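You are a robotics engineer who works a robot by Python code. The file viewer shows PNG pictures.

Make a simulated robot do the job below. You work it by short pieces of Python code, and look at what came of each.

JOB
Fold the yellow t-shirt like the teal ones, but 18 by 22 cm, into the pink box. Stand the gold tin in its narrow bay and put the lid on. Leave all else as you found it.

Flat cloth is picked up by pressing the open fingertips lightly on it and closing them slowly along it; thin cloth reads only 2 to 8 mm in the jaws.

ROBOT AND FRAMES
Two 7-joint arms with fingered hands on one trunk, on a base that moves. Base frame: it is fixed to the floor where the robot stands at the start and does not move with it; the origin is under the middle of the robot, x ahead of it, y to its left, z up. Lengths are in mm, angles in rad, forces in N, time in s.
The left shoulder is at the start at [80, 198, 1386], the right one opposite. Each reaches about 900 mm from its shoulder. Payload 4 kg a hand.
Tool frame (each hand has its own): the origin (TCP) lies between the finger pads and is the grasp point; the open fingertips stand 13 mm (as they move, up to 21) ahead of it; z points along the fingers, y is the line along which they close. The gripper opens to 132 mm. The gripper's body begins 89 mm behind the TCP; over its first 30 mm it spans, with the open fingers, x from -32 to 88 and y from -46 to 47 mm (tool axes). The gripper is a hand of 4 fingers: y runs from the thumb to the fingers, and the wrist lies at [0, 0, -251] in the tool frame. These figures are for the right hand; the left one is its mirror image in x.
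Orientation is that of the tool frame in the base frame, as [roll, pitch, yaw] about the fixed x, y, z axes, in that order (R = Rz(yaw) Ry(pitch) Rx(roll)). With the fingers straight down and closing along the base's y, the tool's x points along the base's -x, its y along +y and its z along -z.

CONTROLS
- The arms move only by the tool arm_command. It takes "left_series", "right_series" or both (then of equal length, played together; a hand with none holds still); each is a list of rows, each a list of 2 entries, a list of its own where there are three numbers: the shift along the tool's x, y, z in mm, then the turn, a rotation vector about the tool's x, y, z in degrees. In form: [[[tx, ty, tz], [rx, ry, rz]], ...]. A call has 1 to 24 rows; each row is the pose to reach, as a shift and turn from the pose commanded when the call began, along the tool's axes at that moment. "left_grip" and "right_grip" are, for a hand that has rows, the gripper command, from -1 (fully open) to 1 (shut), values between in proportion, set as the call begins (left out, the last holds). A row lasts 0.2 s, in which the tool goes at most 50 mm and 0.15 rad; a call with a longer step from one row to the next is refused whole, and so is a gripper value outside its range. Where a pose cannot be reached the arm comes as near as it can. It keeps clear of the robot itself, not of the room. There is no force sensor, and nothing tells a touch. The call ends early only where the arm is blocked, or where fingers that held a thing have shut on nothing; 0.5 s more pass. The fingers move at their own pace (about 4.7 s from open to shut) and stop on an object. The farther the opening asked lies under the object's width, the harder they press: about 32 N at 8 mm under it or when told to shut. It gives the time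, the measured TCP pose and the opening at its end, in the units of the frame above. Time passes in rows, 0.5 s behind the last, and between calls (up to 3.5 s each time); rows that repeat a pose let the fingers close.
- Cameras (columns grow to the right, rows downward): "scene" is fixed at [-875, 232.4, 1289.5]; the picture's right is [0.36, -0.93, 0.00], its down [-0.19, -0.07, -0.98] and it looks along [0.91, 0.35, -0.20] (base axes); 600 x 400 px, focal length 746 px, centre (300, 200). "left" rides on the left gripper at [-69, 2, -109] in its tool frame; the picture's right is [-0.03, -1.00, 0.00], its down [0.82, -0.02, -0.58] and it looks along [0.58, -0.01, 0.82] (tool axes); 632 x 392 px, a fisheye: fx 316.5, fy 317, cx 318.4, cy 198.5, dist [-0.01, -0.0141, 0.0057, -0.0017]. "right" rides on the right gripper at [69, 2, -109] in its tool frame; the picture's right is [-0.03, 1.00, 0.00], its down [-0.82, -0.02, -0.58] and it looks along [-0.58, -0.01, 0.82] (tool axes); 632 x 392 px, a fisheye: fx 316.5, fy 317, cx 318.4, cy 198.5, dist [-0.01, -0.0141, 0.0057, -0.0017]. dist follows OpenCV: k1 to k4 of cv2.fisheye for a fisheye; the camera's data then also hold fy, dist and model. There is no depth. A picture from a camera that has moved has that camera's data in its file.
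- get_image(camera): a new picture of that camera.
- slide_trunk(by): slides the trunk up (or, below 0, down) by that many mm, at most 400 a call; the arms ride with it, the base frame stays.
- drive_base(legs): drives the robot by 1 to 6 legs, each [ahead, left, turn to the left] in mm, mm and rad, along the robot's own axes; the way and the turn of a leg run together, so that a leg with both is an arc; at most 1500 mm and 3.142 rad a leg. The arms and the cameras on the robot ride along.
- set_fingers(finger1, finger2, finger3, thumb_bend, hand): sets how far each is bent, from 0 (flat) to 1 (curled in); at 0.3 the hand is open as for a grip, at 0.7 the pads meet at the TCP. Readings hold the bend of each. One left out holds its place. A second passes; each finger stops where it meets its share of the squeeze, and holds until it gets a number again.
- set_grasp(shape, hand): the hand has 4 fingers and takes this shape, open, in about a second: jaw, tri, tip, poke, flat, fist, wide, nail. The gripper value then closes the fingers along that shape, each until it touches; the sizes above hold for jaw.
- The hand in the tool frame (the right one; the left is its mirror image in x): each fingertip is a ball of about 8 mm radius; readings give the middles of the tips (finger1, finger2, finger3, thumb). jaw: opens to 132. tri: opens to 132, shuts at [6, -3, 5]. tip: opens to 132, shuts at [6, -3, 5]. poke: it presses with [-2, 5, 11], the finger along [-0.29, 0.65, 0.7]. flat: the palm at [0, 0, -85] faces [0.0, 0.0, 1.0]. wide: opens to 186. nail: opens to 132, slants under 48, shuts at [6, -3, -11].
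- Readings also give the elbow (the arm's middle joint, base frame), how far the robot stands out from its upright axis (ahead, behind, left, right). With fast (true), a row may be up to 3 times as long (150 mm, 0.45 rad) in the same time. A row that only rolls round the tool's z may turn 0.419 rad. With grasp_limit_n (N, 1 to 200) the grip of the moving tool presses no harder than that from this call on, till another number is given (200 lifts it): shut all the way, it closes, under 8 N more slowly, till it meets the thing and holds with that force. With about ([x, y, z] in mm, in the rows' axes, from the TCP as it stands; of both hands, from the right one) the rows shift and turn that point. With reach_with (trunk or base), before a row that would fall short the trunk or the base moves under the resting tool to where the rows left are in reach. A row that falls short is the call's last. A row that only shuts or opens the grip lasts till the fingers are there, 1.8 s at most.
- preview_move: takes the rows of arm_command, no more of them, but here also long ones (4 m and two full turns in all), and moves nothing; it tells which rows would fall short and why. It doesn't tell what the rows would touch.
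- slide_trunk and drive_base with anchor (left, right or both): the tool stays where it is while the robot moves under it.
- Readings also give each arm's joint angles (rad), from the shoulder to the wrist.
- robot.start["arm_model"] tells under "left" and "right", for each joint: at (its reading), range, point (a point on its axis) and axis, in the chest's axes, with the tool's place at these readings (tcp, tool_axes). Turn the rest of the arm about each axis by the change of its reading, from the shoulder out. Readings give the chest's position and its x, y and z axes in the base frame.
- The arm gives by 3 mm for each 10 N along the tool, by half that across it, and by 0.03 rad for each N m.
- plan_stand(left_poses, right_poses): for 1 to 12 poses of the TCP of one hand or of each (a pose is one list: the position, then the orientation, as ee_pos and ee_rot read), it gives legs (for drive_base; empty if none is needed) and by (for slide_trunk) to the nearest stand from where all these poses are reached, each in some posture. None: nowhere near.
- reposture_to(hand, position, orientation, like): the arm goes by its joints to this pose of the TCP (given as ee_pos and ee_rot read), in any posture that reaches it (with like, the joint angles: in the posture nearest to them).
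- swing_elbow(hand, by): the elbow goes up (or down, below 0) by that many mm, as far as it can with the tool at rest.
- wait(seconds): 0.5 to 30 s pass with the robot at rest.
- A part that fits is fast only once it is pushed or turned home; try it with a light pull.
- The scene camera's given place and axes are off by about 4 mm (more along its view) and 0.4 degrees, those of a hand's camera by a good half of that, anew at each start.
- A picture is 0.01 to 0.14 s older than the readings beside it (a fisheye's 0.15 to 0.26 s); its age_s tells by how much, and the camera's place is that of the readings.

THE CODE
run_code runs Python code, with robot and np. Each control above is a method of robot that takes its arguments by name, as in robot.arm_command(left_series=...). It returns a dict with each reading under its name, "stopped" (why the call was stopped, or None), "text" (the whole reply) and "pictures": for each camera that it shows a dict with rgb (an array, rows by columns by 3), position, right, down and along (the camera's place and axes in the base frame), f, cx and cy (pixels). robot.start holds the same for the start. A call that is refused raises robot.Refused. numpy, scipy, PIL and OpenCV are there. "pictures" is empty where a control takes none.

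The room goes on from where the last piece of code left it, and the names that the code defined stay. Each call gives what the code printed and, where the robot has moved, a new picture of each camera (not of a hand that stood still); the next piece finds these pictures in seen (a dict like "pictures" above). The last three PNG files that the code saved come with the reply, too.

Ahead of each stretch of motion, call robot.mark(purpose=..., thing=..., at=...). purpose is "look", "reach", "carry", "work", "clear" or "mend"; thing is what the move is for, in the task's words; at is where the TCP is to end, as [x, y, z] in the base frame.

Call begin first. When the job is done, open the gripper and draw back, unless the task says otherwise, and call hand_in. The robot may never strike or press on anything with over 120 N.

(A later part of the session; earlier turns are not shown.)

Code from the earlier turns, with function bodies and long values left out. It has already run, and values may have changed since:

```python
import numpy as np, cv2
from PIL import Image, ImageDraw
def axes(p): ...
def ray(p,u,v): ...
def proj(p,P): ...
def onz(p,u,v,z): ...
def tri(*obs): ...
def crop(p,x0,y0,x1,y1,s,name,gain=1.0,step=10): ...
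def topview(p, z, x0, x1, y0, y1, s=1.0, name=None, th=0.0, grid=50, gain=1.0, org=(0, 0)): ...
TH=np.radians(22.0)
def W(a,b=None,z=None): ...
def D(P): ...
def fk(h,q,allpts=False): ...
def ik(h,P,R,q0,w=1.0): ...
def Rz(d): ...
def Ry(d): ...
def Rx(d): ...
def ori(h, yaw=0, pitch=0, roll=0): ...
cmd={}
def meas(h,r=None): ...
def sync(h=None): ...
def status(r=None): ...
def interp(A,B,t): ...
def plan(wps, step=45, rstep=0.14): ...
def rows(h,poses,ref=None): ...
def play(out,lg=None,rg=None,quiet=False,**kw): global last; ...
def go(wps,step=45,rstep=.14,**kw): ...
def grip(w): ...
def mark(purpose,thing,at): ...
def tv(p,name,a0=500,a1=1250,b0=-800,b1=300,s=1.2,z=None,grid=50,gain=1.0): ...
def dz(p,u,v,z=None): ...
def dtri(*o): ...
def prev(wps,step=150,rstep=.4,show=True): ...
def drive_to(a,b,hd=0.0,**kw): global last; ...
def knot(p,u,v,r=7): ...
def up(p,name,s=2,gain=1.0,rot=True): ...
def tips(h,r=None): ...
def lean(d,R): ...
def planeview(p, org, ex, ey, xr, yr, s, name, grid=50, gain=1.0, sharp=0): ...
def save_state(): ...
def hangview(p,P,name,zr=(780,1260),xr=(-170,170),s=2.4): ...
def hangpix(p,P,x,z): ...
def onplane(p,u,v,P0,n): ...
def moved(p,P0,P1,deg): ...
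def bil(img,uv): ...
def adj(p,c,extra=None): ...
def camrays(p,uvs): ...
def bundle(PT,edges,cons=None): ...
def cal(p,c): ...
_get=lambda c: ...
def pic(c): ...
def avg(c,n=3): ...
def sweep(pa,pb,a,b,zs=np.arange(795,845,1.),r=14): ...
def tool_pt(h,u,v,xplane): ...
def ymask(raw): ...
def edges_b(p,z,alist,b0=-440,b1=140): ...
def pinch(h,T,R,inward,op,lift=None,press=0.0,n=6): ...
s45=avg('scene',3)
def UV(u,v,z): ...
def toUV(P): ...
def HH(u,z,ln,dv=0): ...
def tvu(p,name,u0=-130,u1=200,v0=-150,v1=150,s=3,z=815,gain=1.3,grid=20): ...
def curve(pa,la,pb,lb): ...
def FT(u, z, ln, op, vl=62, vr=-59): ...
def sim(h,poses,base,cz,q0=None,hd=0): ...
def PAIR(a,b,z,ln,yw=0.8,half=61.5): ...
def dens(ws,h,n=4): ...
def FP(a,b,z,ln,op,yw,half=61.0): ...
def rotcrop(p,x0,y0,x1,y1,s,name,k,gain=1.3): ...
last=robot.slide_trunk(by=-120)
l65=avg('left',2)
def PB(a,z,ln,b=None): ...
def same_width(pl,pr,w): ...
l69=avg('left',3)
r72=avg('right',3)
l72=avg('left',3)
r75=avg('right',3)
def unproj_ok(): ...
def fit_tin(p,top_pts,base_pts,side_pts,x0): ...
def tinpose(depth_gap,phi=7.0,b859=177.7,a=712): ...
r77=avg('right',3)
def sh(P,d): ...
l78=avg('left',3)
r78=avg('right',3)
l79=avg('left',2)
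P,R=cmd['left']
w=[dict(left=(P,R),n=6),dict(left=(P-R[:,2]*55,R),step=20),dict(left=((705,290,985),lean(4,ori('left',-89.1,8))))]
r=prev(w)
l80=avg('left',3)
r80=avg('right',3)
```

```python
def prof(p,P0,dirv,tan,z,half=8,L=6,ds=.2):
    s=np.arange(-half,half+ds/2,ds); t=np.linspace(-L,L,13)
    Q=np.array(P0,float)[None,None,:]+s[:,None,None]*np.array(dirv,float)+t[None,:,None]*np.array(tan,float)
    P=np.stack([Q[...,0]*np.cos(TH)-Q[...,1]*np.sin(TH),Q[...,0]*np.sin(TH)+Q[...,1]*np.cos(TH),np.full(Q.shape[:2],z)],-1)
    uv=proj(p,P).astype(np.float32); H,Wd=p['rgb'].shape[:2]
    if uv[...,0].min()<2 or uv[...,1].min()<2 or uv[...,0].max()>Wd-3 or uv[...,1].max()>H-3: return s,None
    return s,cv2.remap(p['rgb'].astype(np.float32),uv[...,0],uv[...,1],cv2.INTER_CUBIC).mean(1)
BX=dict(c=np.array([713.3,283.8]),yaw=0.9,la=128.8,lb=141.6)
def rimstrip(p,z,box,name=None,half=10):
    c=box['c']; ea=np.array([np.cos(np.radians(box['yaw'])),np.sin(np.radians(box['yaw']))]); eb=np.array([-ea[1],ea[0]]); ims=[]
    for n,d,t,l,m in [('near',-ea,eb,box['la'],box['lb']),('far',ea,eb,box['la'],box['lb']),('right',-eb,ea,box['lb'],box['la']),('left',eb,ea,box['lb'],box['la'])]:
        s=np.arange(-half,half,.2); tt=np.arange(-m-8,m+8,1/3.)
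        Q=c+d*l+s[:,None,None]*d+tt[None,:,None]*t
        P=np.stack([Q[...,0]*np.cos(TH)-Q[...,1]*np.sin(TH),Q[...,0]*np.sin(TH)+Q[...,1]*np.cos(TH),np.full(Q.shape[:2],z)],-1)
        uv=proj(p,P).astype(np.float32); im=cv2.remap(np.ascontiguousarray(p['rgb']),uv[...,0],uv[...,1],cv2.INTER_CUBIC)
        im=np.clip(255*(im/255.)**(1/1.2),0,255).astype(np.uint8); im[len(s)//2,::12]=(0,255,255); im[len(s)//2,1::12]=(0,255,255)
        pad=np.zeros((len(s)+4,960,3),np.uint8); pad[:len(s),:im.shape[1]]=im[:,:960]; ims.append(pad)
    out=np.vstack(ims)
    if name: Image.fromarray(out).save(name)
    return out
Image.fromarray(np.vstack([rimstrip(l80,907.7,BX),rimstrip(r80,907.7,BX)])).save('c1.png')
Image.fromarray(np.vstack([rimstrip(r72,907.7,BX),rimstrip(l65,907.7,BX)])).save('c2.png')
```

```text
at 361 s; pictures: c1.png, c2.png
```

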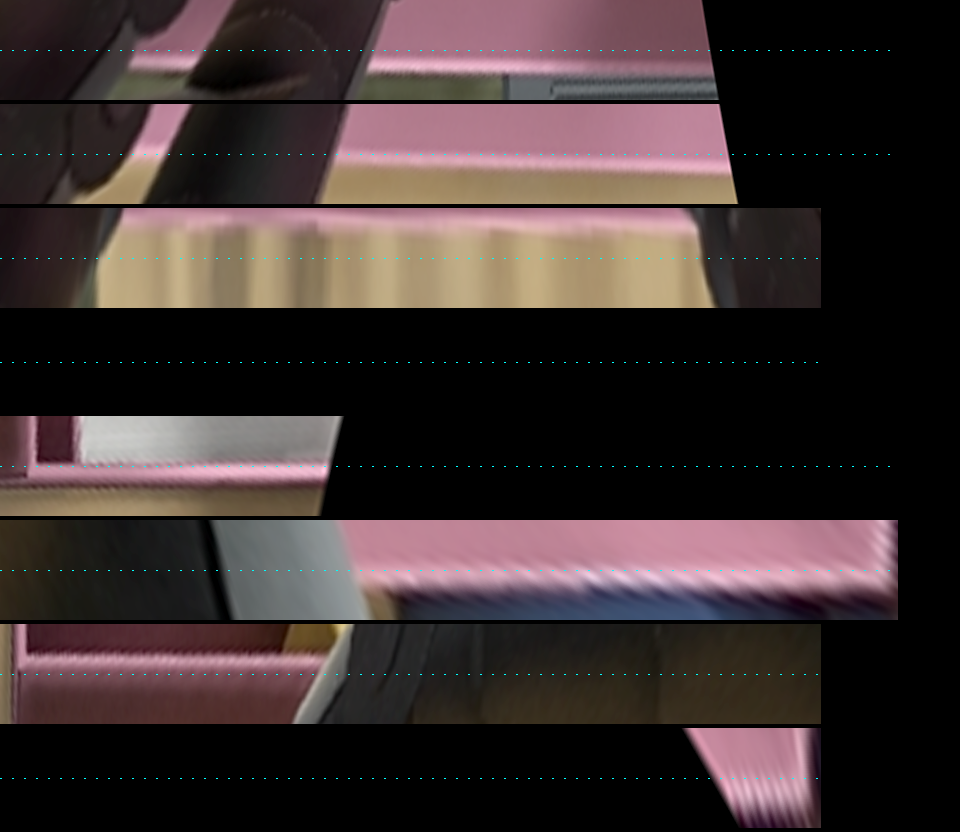

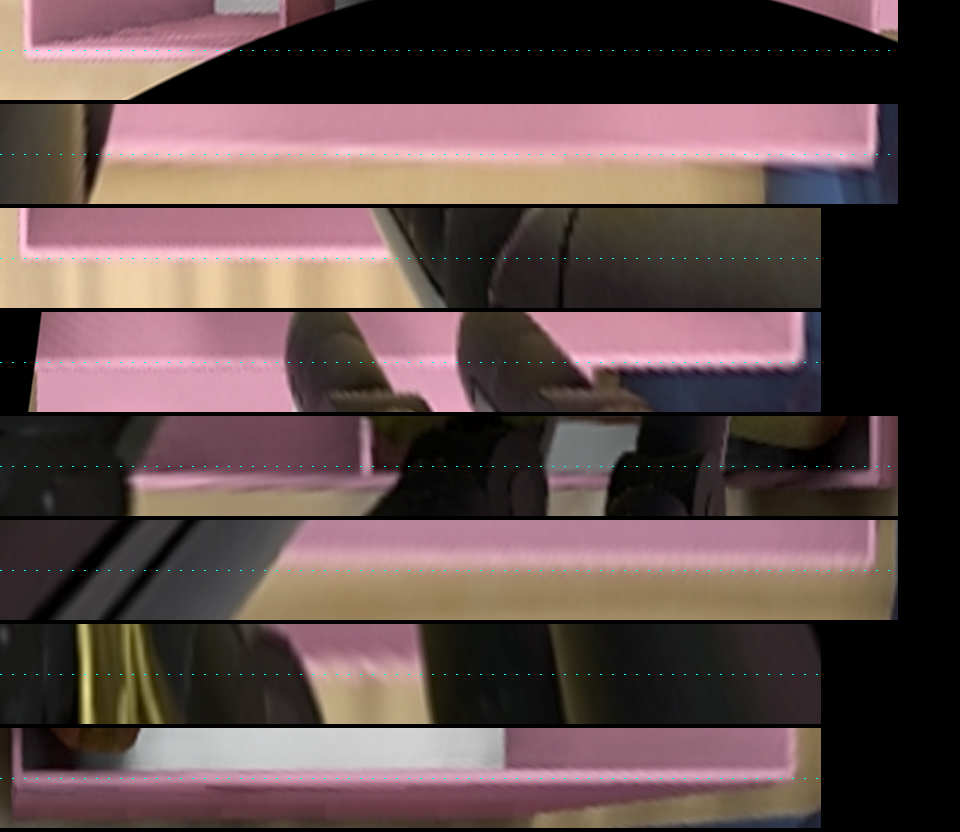

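```python
s80=avg('scene',6)
def shift(pa,pb,x0,y0,x1,y1):
    A=cv2.GaussianBlur(pa['rgb'].astype(np.float32)[y0:y1,x0:x1,0],(0,0),.8); B=cv2.GaussianBlur(pb['rgb'].astype(np.float32)[y0:y1,x0:x1,0],(0,0),.8)
    M=np.eye(2,3,dtype=np.float32); cc,M=cv2.findTransformECC(A,B,M,cv2.MOTION_TRANSLATION,(3,100,1e-6)); return M[:,2].round(2),round(cc,3)
print('box NL rim',shift(s45,s80,344,240,366,262),'box NL foot',shift(s45,s80,340,296,364,311),'box FL',shift(s45,s80,340,212,356,228),'divider',shift(s45,s80,436,233,455,249),'lid ref',shift(s45,s80,322,290,340,311))
Image.fromarray(np.vstack([s45['rgb'][205:320,325:460],s80['rgb'][205:320,325:460]])).resize((675,1150),Image.BICUBIC).save('cmp.png')
print('r before/after',shift(r75,r80,485,18,580,70),shift(r77,r78,485,18,580,70))
```

```text
box NL rim (array([-0.9,  0.8], dtype=float32), 0.988) box NL foot (array([0.4, 0.1], dtype=float32), 0.918) box FL (array([-0.8, -0. ], dtype=float32), 0.999) divider (array([0.8, 3.2], dtype=float32), 0.795) lid ref (array([0. , 0.1], dtype=float32), 0.999)
r before/after (array([0.9, 0.5], dtype=float32), 0.996) (array([0.7, 0.6], dtype=float32), 0.996)
at 361 s; pictures: cmp.png
```

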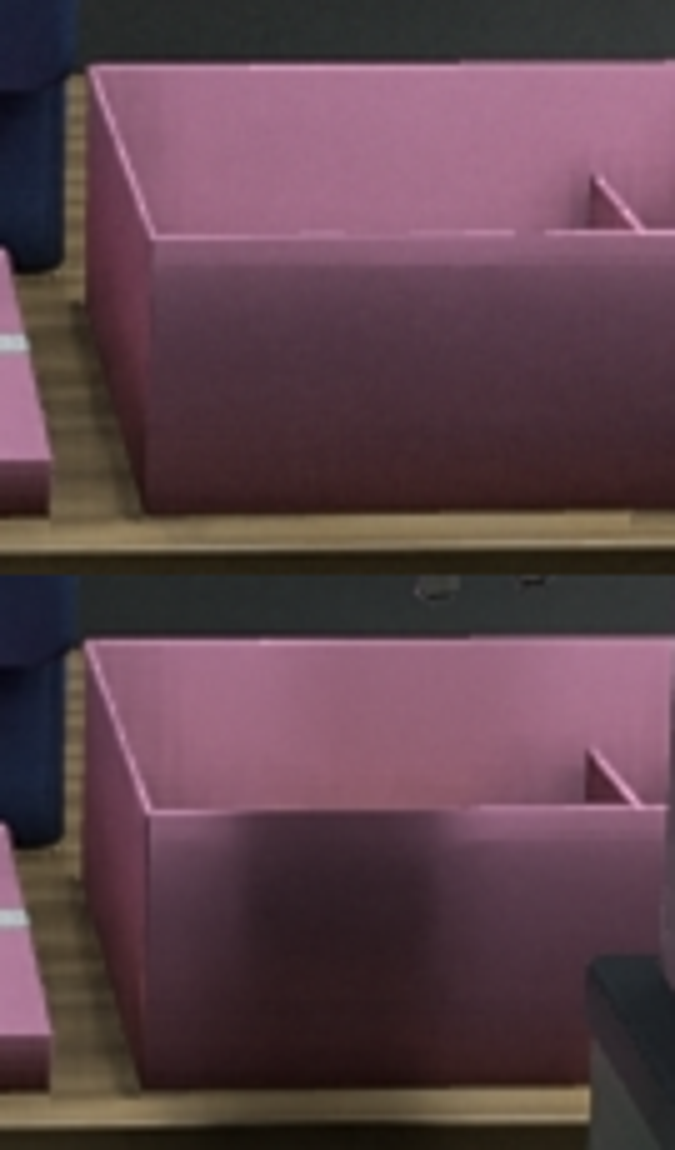

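```python
RLd=ori('left',-89.4,0)
G=np.array([710.5,606.7,841.5])
mark('reach','lid',G)
w=[dict(left=((708,470,960),lean(2,ori('left',-89.3,3)))),dict(left=(G+[0,0,52],RLd))]
r=prev(w+[dict(left=(G,RLd)),dict(left=(G+[-15,0,130],RLd)),dict(left=((712.6,286.3,970),RLd)),dict(left=((712.6,286.3,925),RLd))]); assert 'every row' in r['text']
go(w,step=42,lg=grip(44))
l81=avg('left',4); s81=avg('scene',3); up(l81,'l.png',gain=1.2); tv(l81,'tl.png',560,870,440,720,3,z=824.5,grid=10,gain=1.2); crop(s81,200,210,320,300,6,'c1.png',1.2)
```

```text
10 rows: every row is in reach
left [711.3 606.7 893.7] ypr [-89.5  -0.   -0.2] w 44.3 jaw q [0.4, 0.1, 0.9, 0.91, 0.96, -2.47, -2.57] elb [ 433.8  489.1 1078. ] cmd err [0.8 0.  0.2]
right [650.8 -29.6 983.5] ypr [ 1.1 -0.2  0. ] w 123.8 jaw q [0.14, -0.44, 1.64, 0.86, 1.85, 2.86, 0.12] elb [ 365.3    9.9 1125. ] cmd err [ 0.8  0.4 -1.5]
base [188.1 223.9] 0.1 chest z 1303.7 t 364.4 stopped None
at 364 s; pictures: scene, left, l.png, tl.png, c1.png
```

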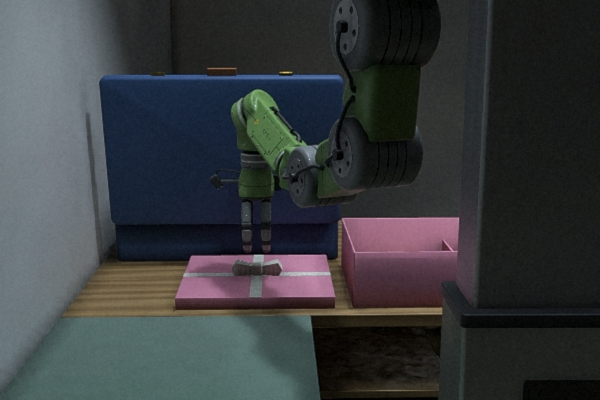

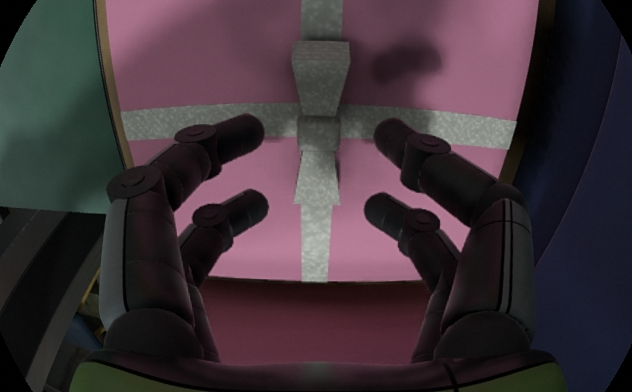

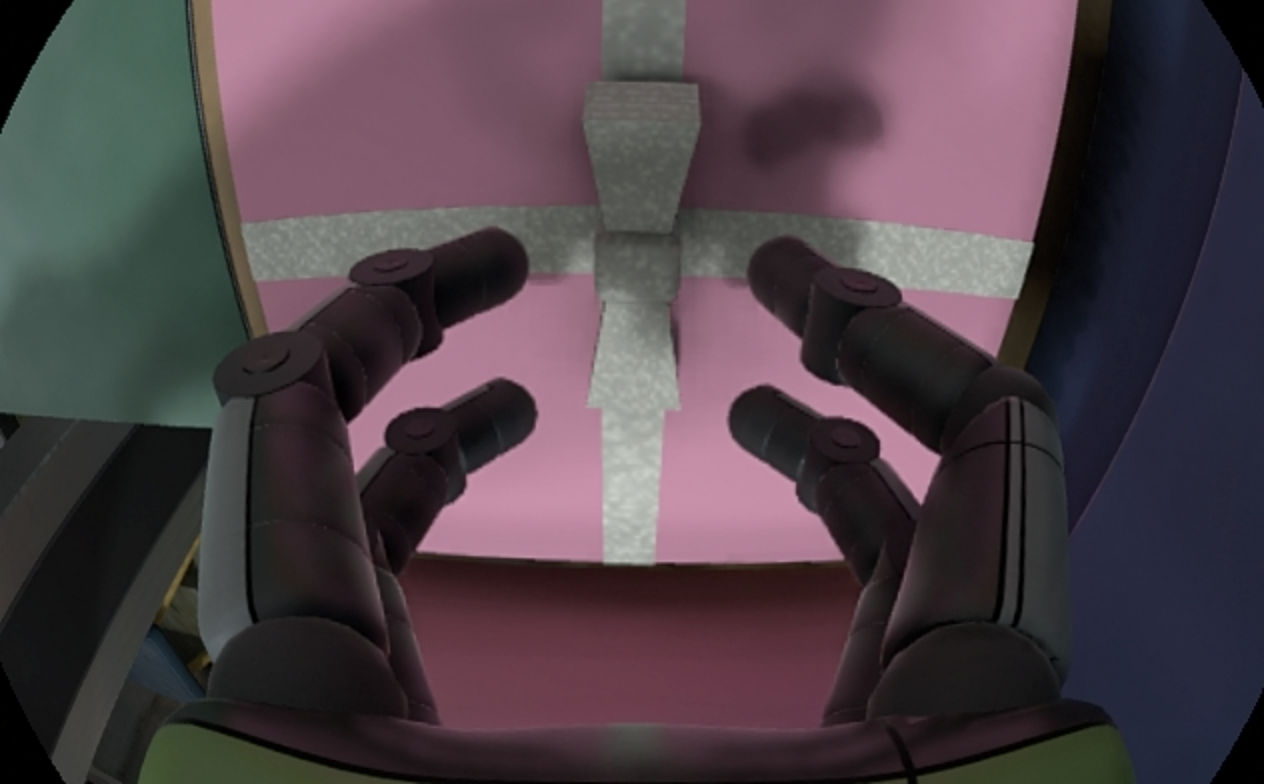

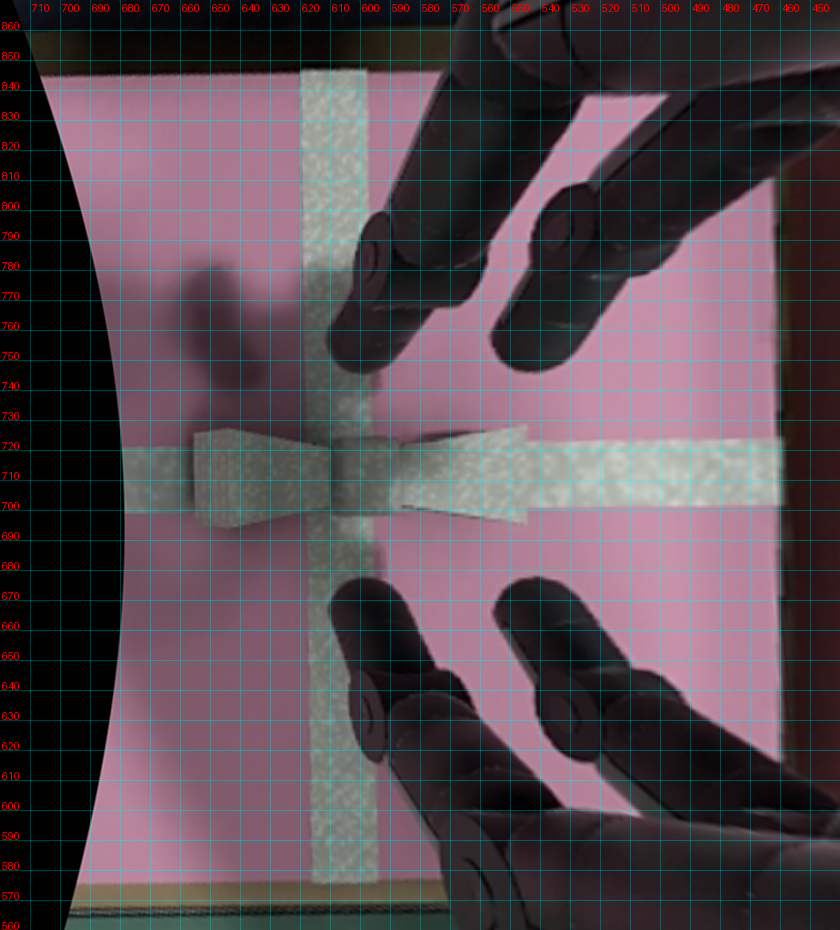

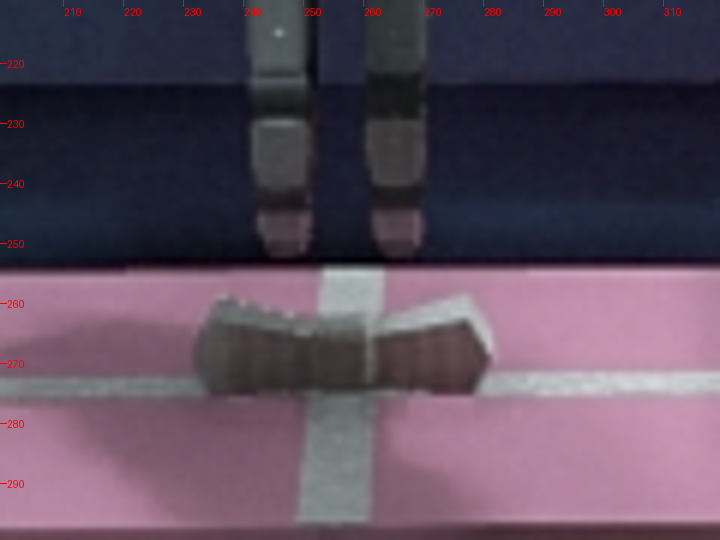

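```python
RLd=ori('left',-89.2,0)
G=np.array([710.5,607,841.0])
go([dict(left=(G,RLd),step=18)],quiet=True)
go([dict(left=(G,RLd),n=7)],lg=1)
print(last['left_fingertips'],tips('left').round(1))
l82=avg('left',4); up(l82,'l.png',gain=1.4)
```

```text
left [711.  607.7 840.3] ypr [-89.5  -0.   -0.3] w 17.4 jaw q [0.41, 0.13, 0.74, 0.94, 0.82, -2.28, -2.71] elb [ 429.   487.8 1056. ] cmd err [ 0.5  0.7 -0.7]
right [650.8 -29.6 983.5] ypr [ 1.1 -0.2  0.1] w 123.8 jaw q [0.14, -0.44, 1.64, 0.86, 1.85, 2.86, 0.12] elb [ 365.3    9.9 1125. ] cmd err [ 0.8  0.4 -1.5]
base [188.1 223.9] 0.1 chest z 1303.7 t 368.6 stopped None
[[-17.7, 15.5, 4.3], [18.4, 14.5, 3.9], [18.2, -14.1, 3.8], [-17.6, -12.9, 4.1]] [[695.3 625.3 836.1]
 [696.7 589.2 836.5]
 [725.3 589.6 836.4]
 [723.7 625.4 836.1]]
at 369 s; pictures: scene, left, l.png
```

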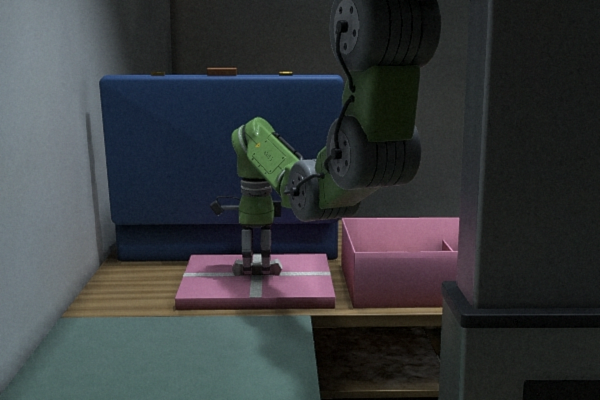

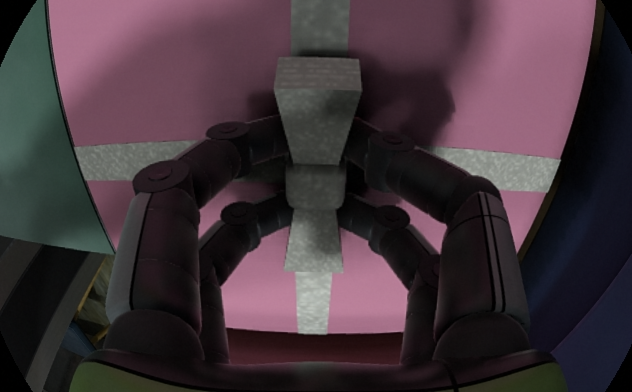

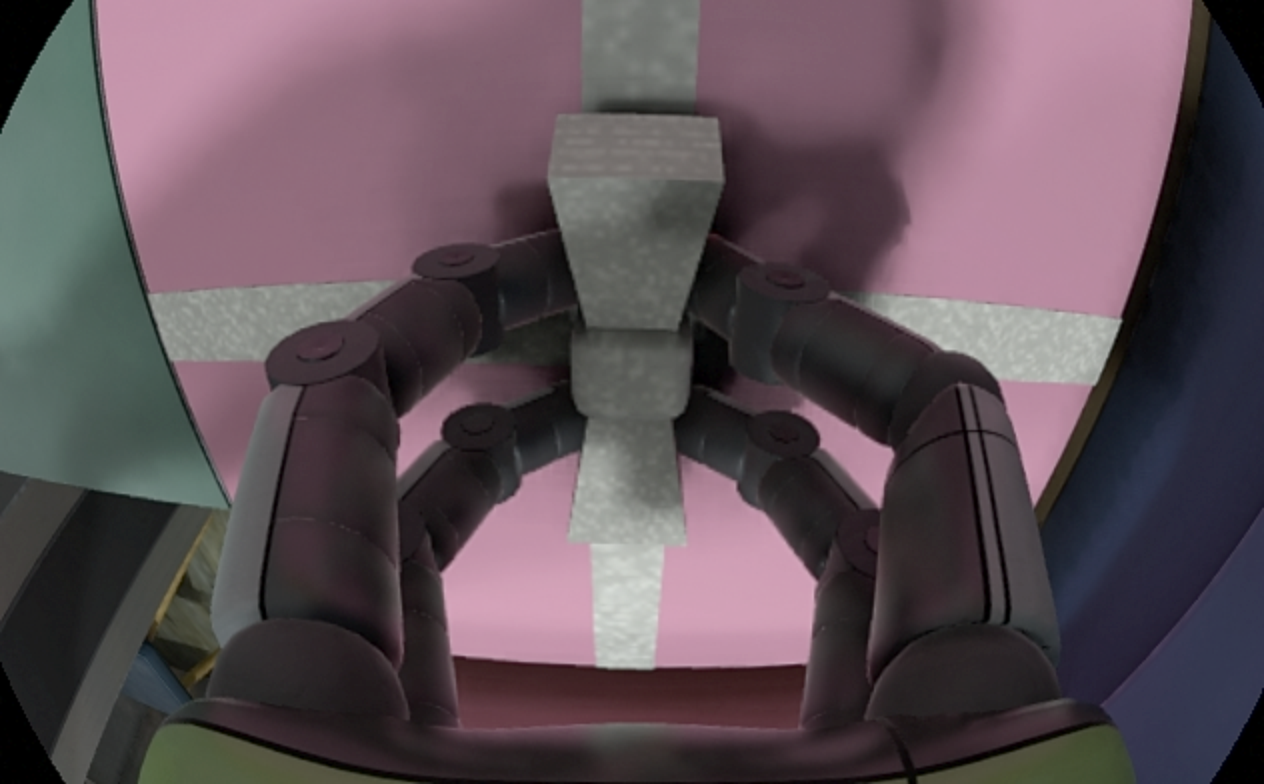

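```python
mark('carry','lid',(712.6,286.3,927))
go([dict(left=(G+[-3,0,22],RLd),step=11),dict(left=(G+[-18,-5,132],RLd),step=30)])
print(last['left_fingertips'])
l83=avg('left',4); s83=avg('scene',4); r83=avg('right',3)
Image.fromarray(np.hstack([l82['rgb'],l83['rgb']])).save('cmp.png'); crop(s83,150,140,460,320,4,'c1.png',1.3)
```

```text
left [692.8 602.2 973. ] ypr [-89.4  -0.1   0. ] w 17.4 jaw q [0.41, -0.01, 1.29, 0.75, 1.19, -2.74, -2.35] elb [ 425.1  486.2 1123. ] cmd err [0.3 0.2 0. ]
right [650.5 -30.  983.6] ypr [ 1.1 -0.2  0.1] w 123.8 jaw q [0.14, -0.44, 1.64, 0.86, 1.85, 2.86, 0.12] elb [ 365.3    9.9 1125. ] cmd err [ 0.5  0.  -1.4]
base [188.1 223.9] 0.1 chest z 1303.7 t 370.4 stopped None
[[-17.7, 15.5, 4.3], [18.4, 14.5, 3.9], [18.2, -14.1, 3.8], [-17.6, -12.9, 4.1]]
at 370 s; pictures: scene, left, cmp.png, c1.png
```

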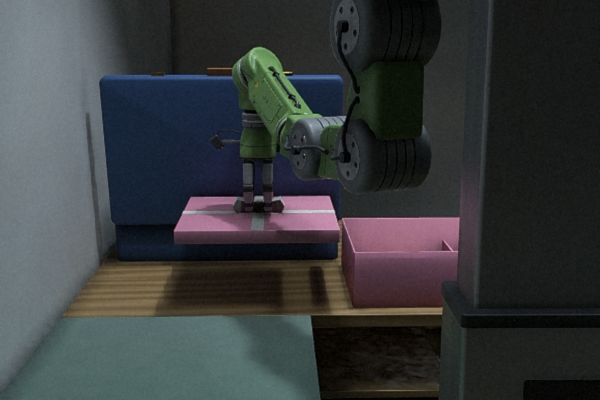

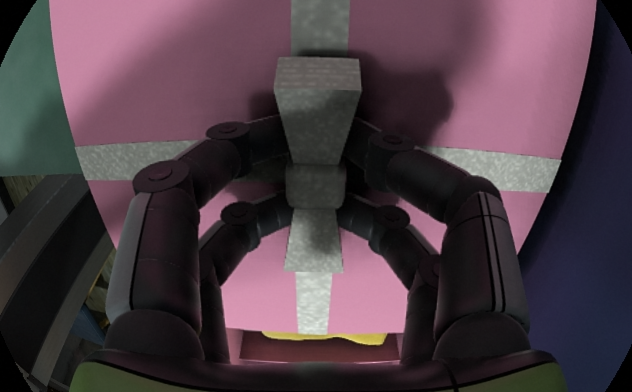

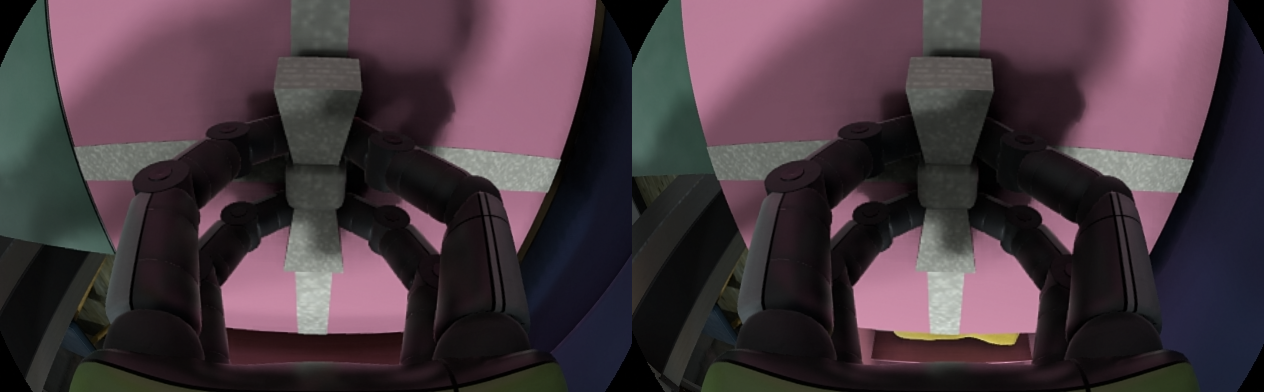

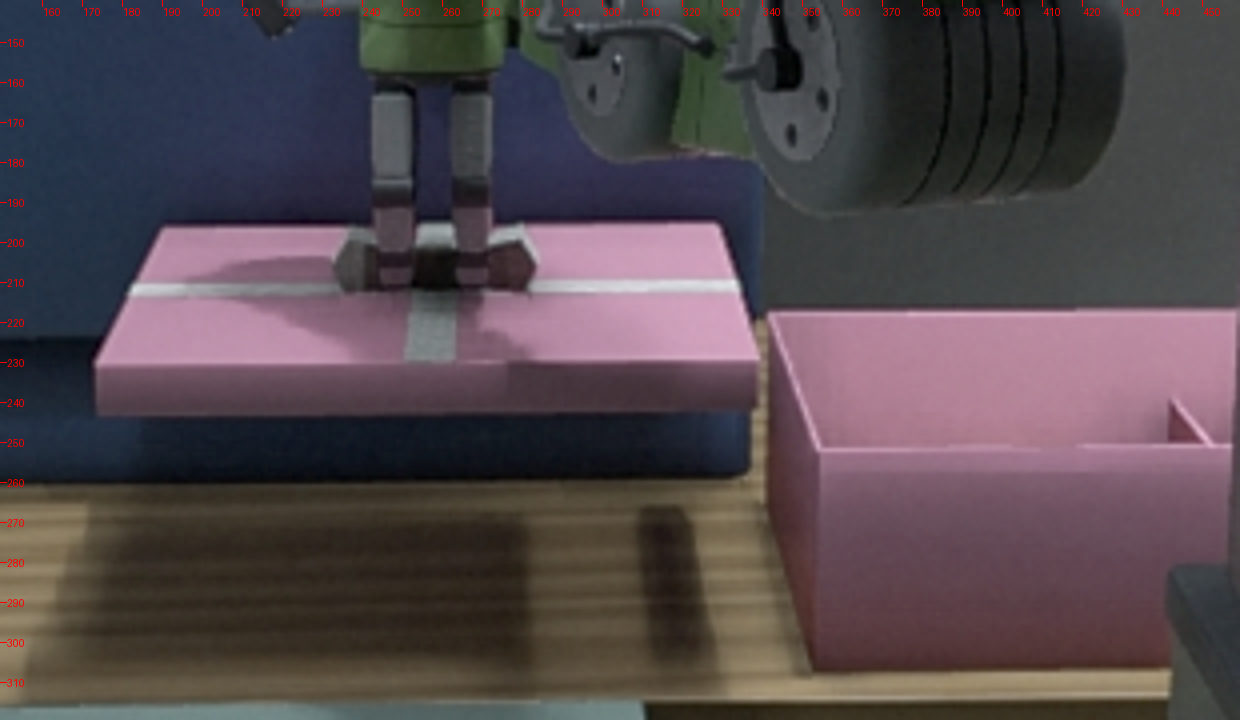

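```python
RLd=ori('left',-89.1,0)
H0=np.array([712.0,286.6,955.0])
w=[dict(left=((705,380,972),RLd)),dict(left=(H0+[0,4,14],RLd),step=30),dict(left=(H0,RLd),step=8)]
r=prev(w+[dict(left=(H0-[0,0,32],RLd))]); assert 'every row' in r['text']
go(w,step=42)
l84=avg('left',4); s84=avg('scene',6); r84=avg('right',6)
up(r84,'r.png',gain=1.3); crop(s84,325,190,465,315,8,'c1.png',1.4); crop(r84,470,10,632,190,6,'c2.png',1.4)
```

```text
8 rows: every row is in reach
left [712.2 287.3 954.1] ypr [-89.5  -0.   -0.2] w 17.4 jaw q [-0.29, -0.06, 1.41, 0.58, 0.98, -2.5, -1.86] elb [ 424.7  373.1 1134. ] cmd err [ 0.2  0.7 -0.9]
right [650.7 -30.6 983.3] ypr [ 1.1 -0.2  0.1] w 123.8 jaw q [0.14, -0.44, 1.64, 0.86, 1.85, 2.86, 0.12] elb [ 365.3    9.9 1125. ] cmd err [ 0.7 -0.6 -1.7]
base [188.1 223.9] 0.1 chest z 1303.7 t 373.8 stopped None
at 374 s; pictures: scene, left, r.png, c1.png, c2.png
```

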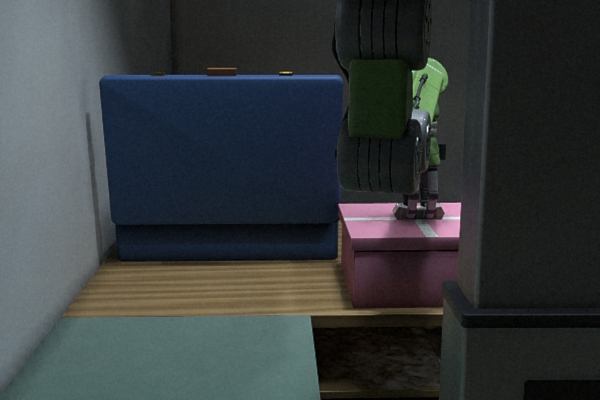

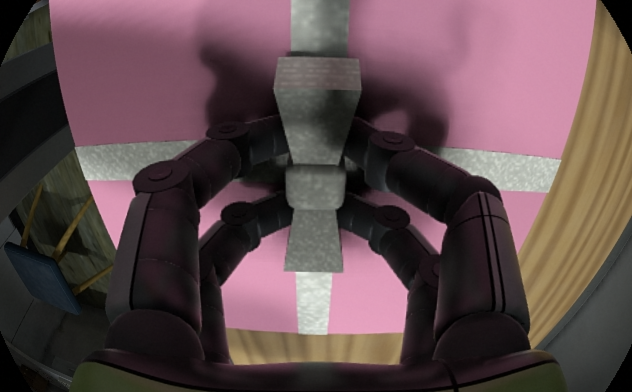

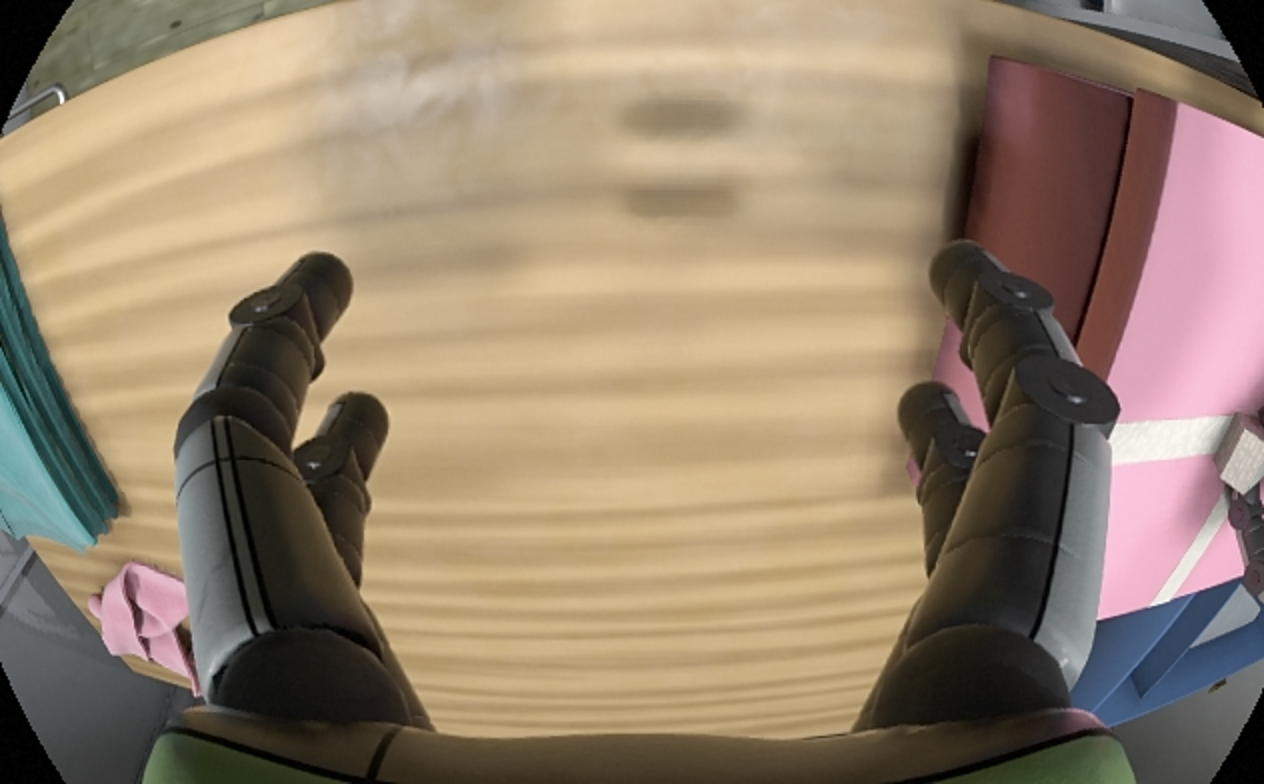

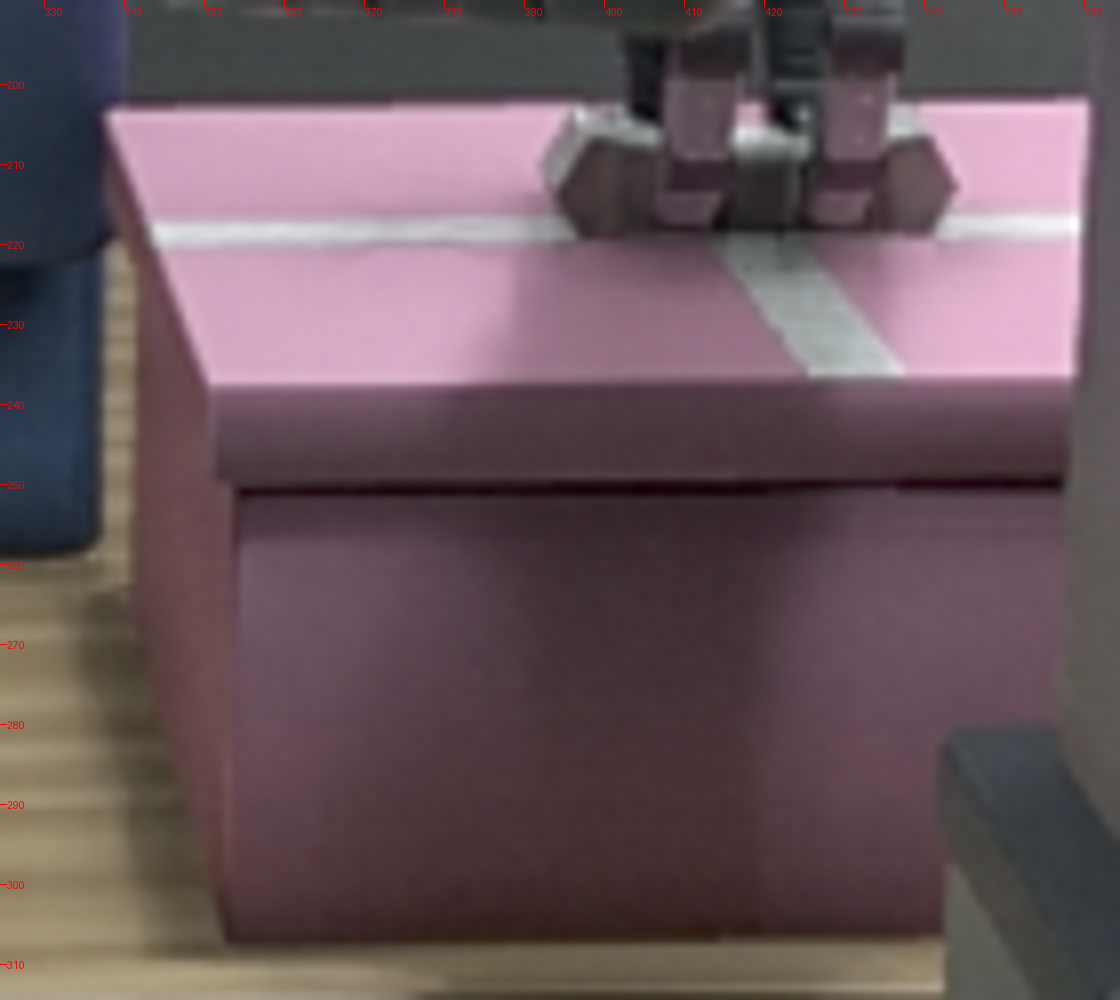

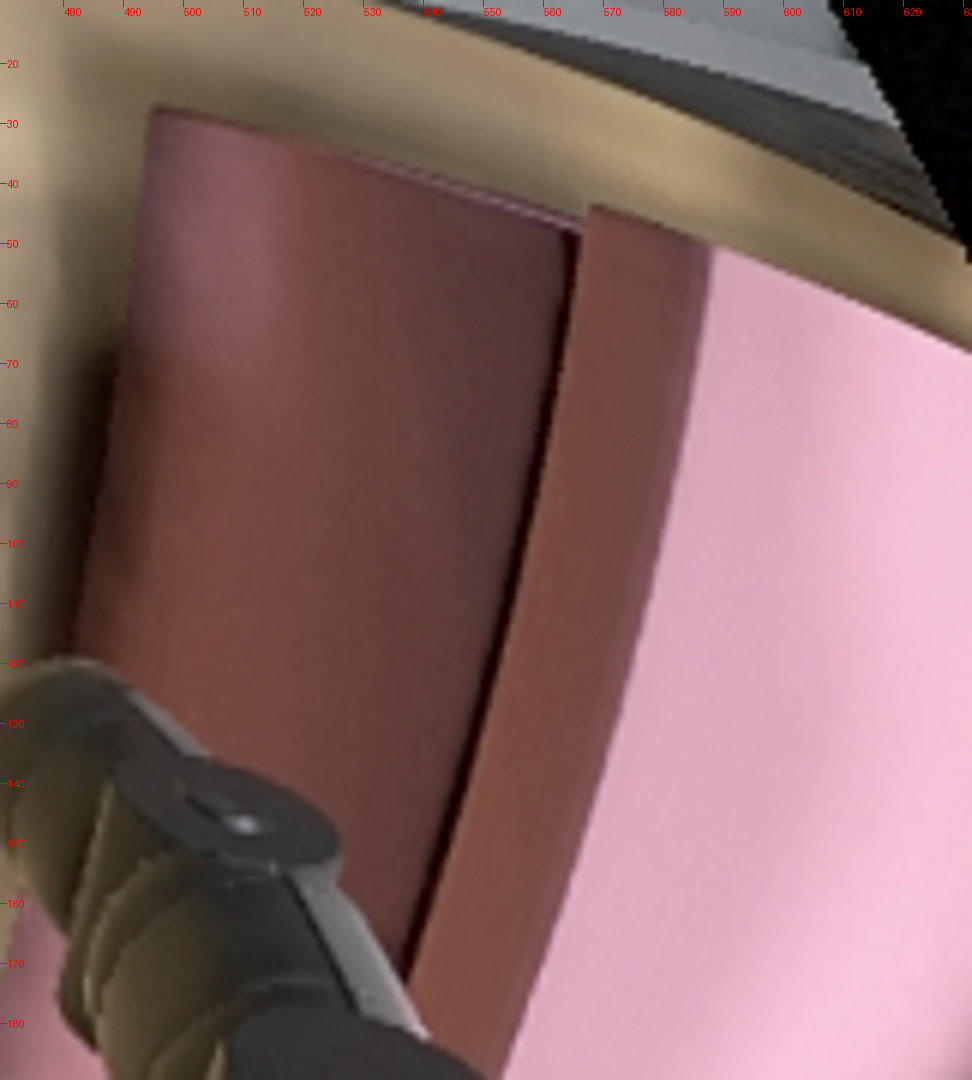

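```python
status()
s85=avg('scene',4); r85=avg('right',4); l85=avg('left',4)
up(s85,'s85.png'); up(r85,'r85.png'); up(l85,'l85.png')
import inspect
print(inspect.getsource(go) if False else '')
print(cmd['left'])
```

```text
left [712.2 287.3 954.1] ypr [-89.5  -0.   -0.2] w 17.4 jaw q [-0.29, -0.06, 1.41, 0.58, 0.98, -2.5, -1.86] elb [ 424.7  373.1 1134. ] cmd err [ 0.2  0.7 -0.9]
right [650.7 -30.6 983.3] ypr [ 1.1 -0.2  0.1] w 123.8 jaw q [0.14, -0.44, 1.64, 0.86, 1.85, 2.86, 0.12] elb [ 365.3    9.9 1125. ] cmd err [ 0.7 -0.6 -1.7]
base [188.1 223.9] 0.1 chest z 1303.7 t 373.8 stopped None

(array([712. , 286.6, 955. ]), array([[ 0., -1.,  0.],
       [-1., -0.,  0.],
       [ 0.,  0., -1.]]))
at 374 s; pictures: s85.png, r85.png, l85.png
```

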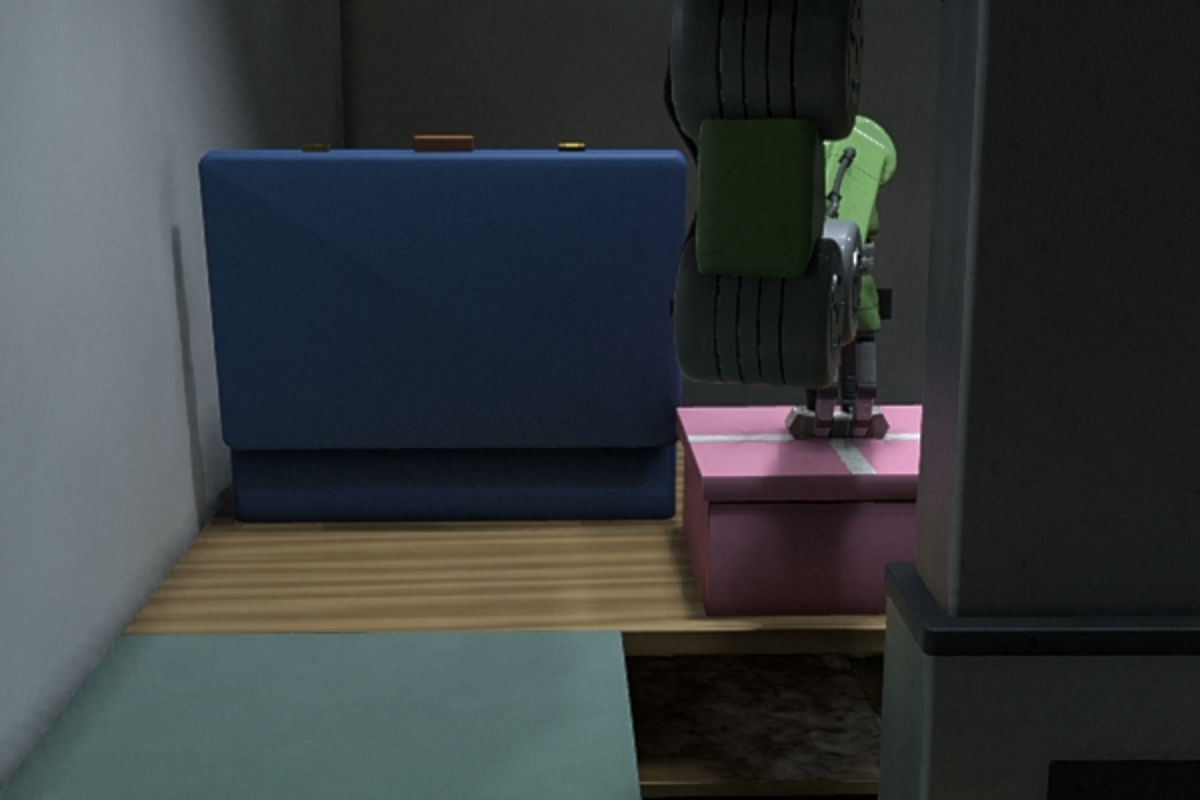

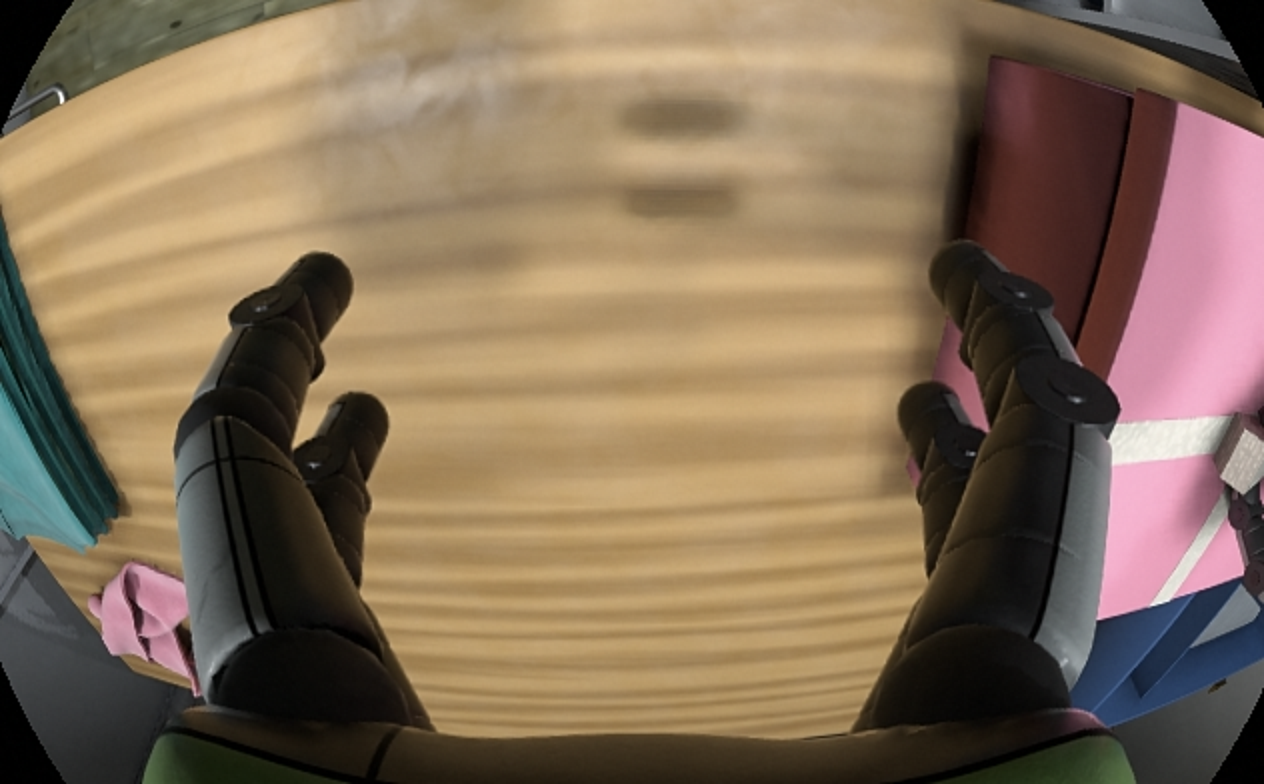

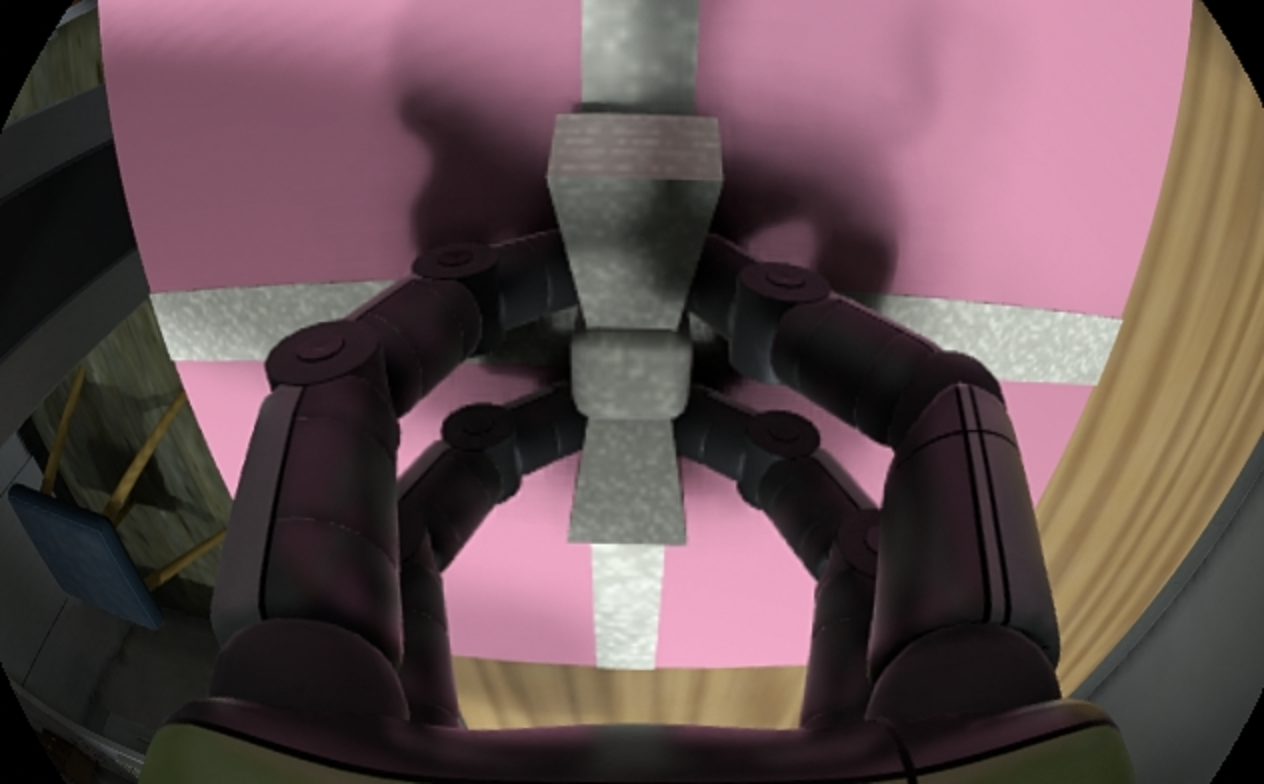

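```python
crop(r85,480,15,620,120,8,'c1.png',1.8)
crop(s85,325,190,385,320,8,'c2.png',1.6)
```

```text
at 374 s; pictures: c1.png, c2.png
```

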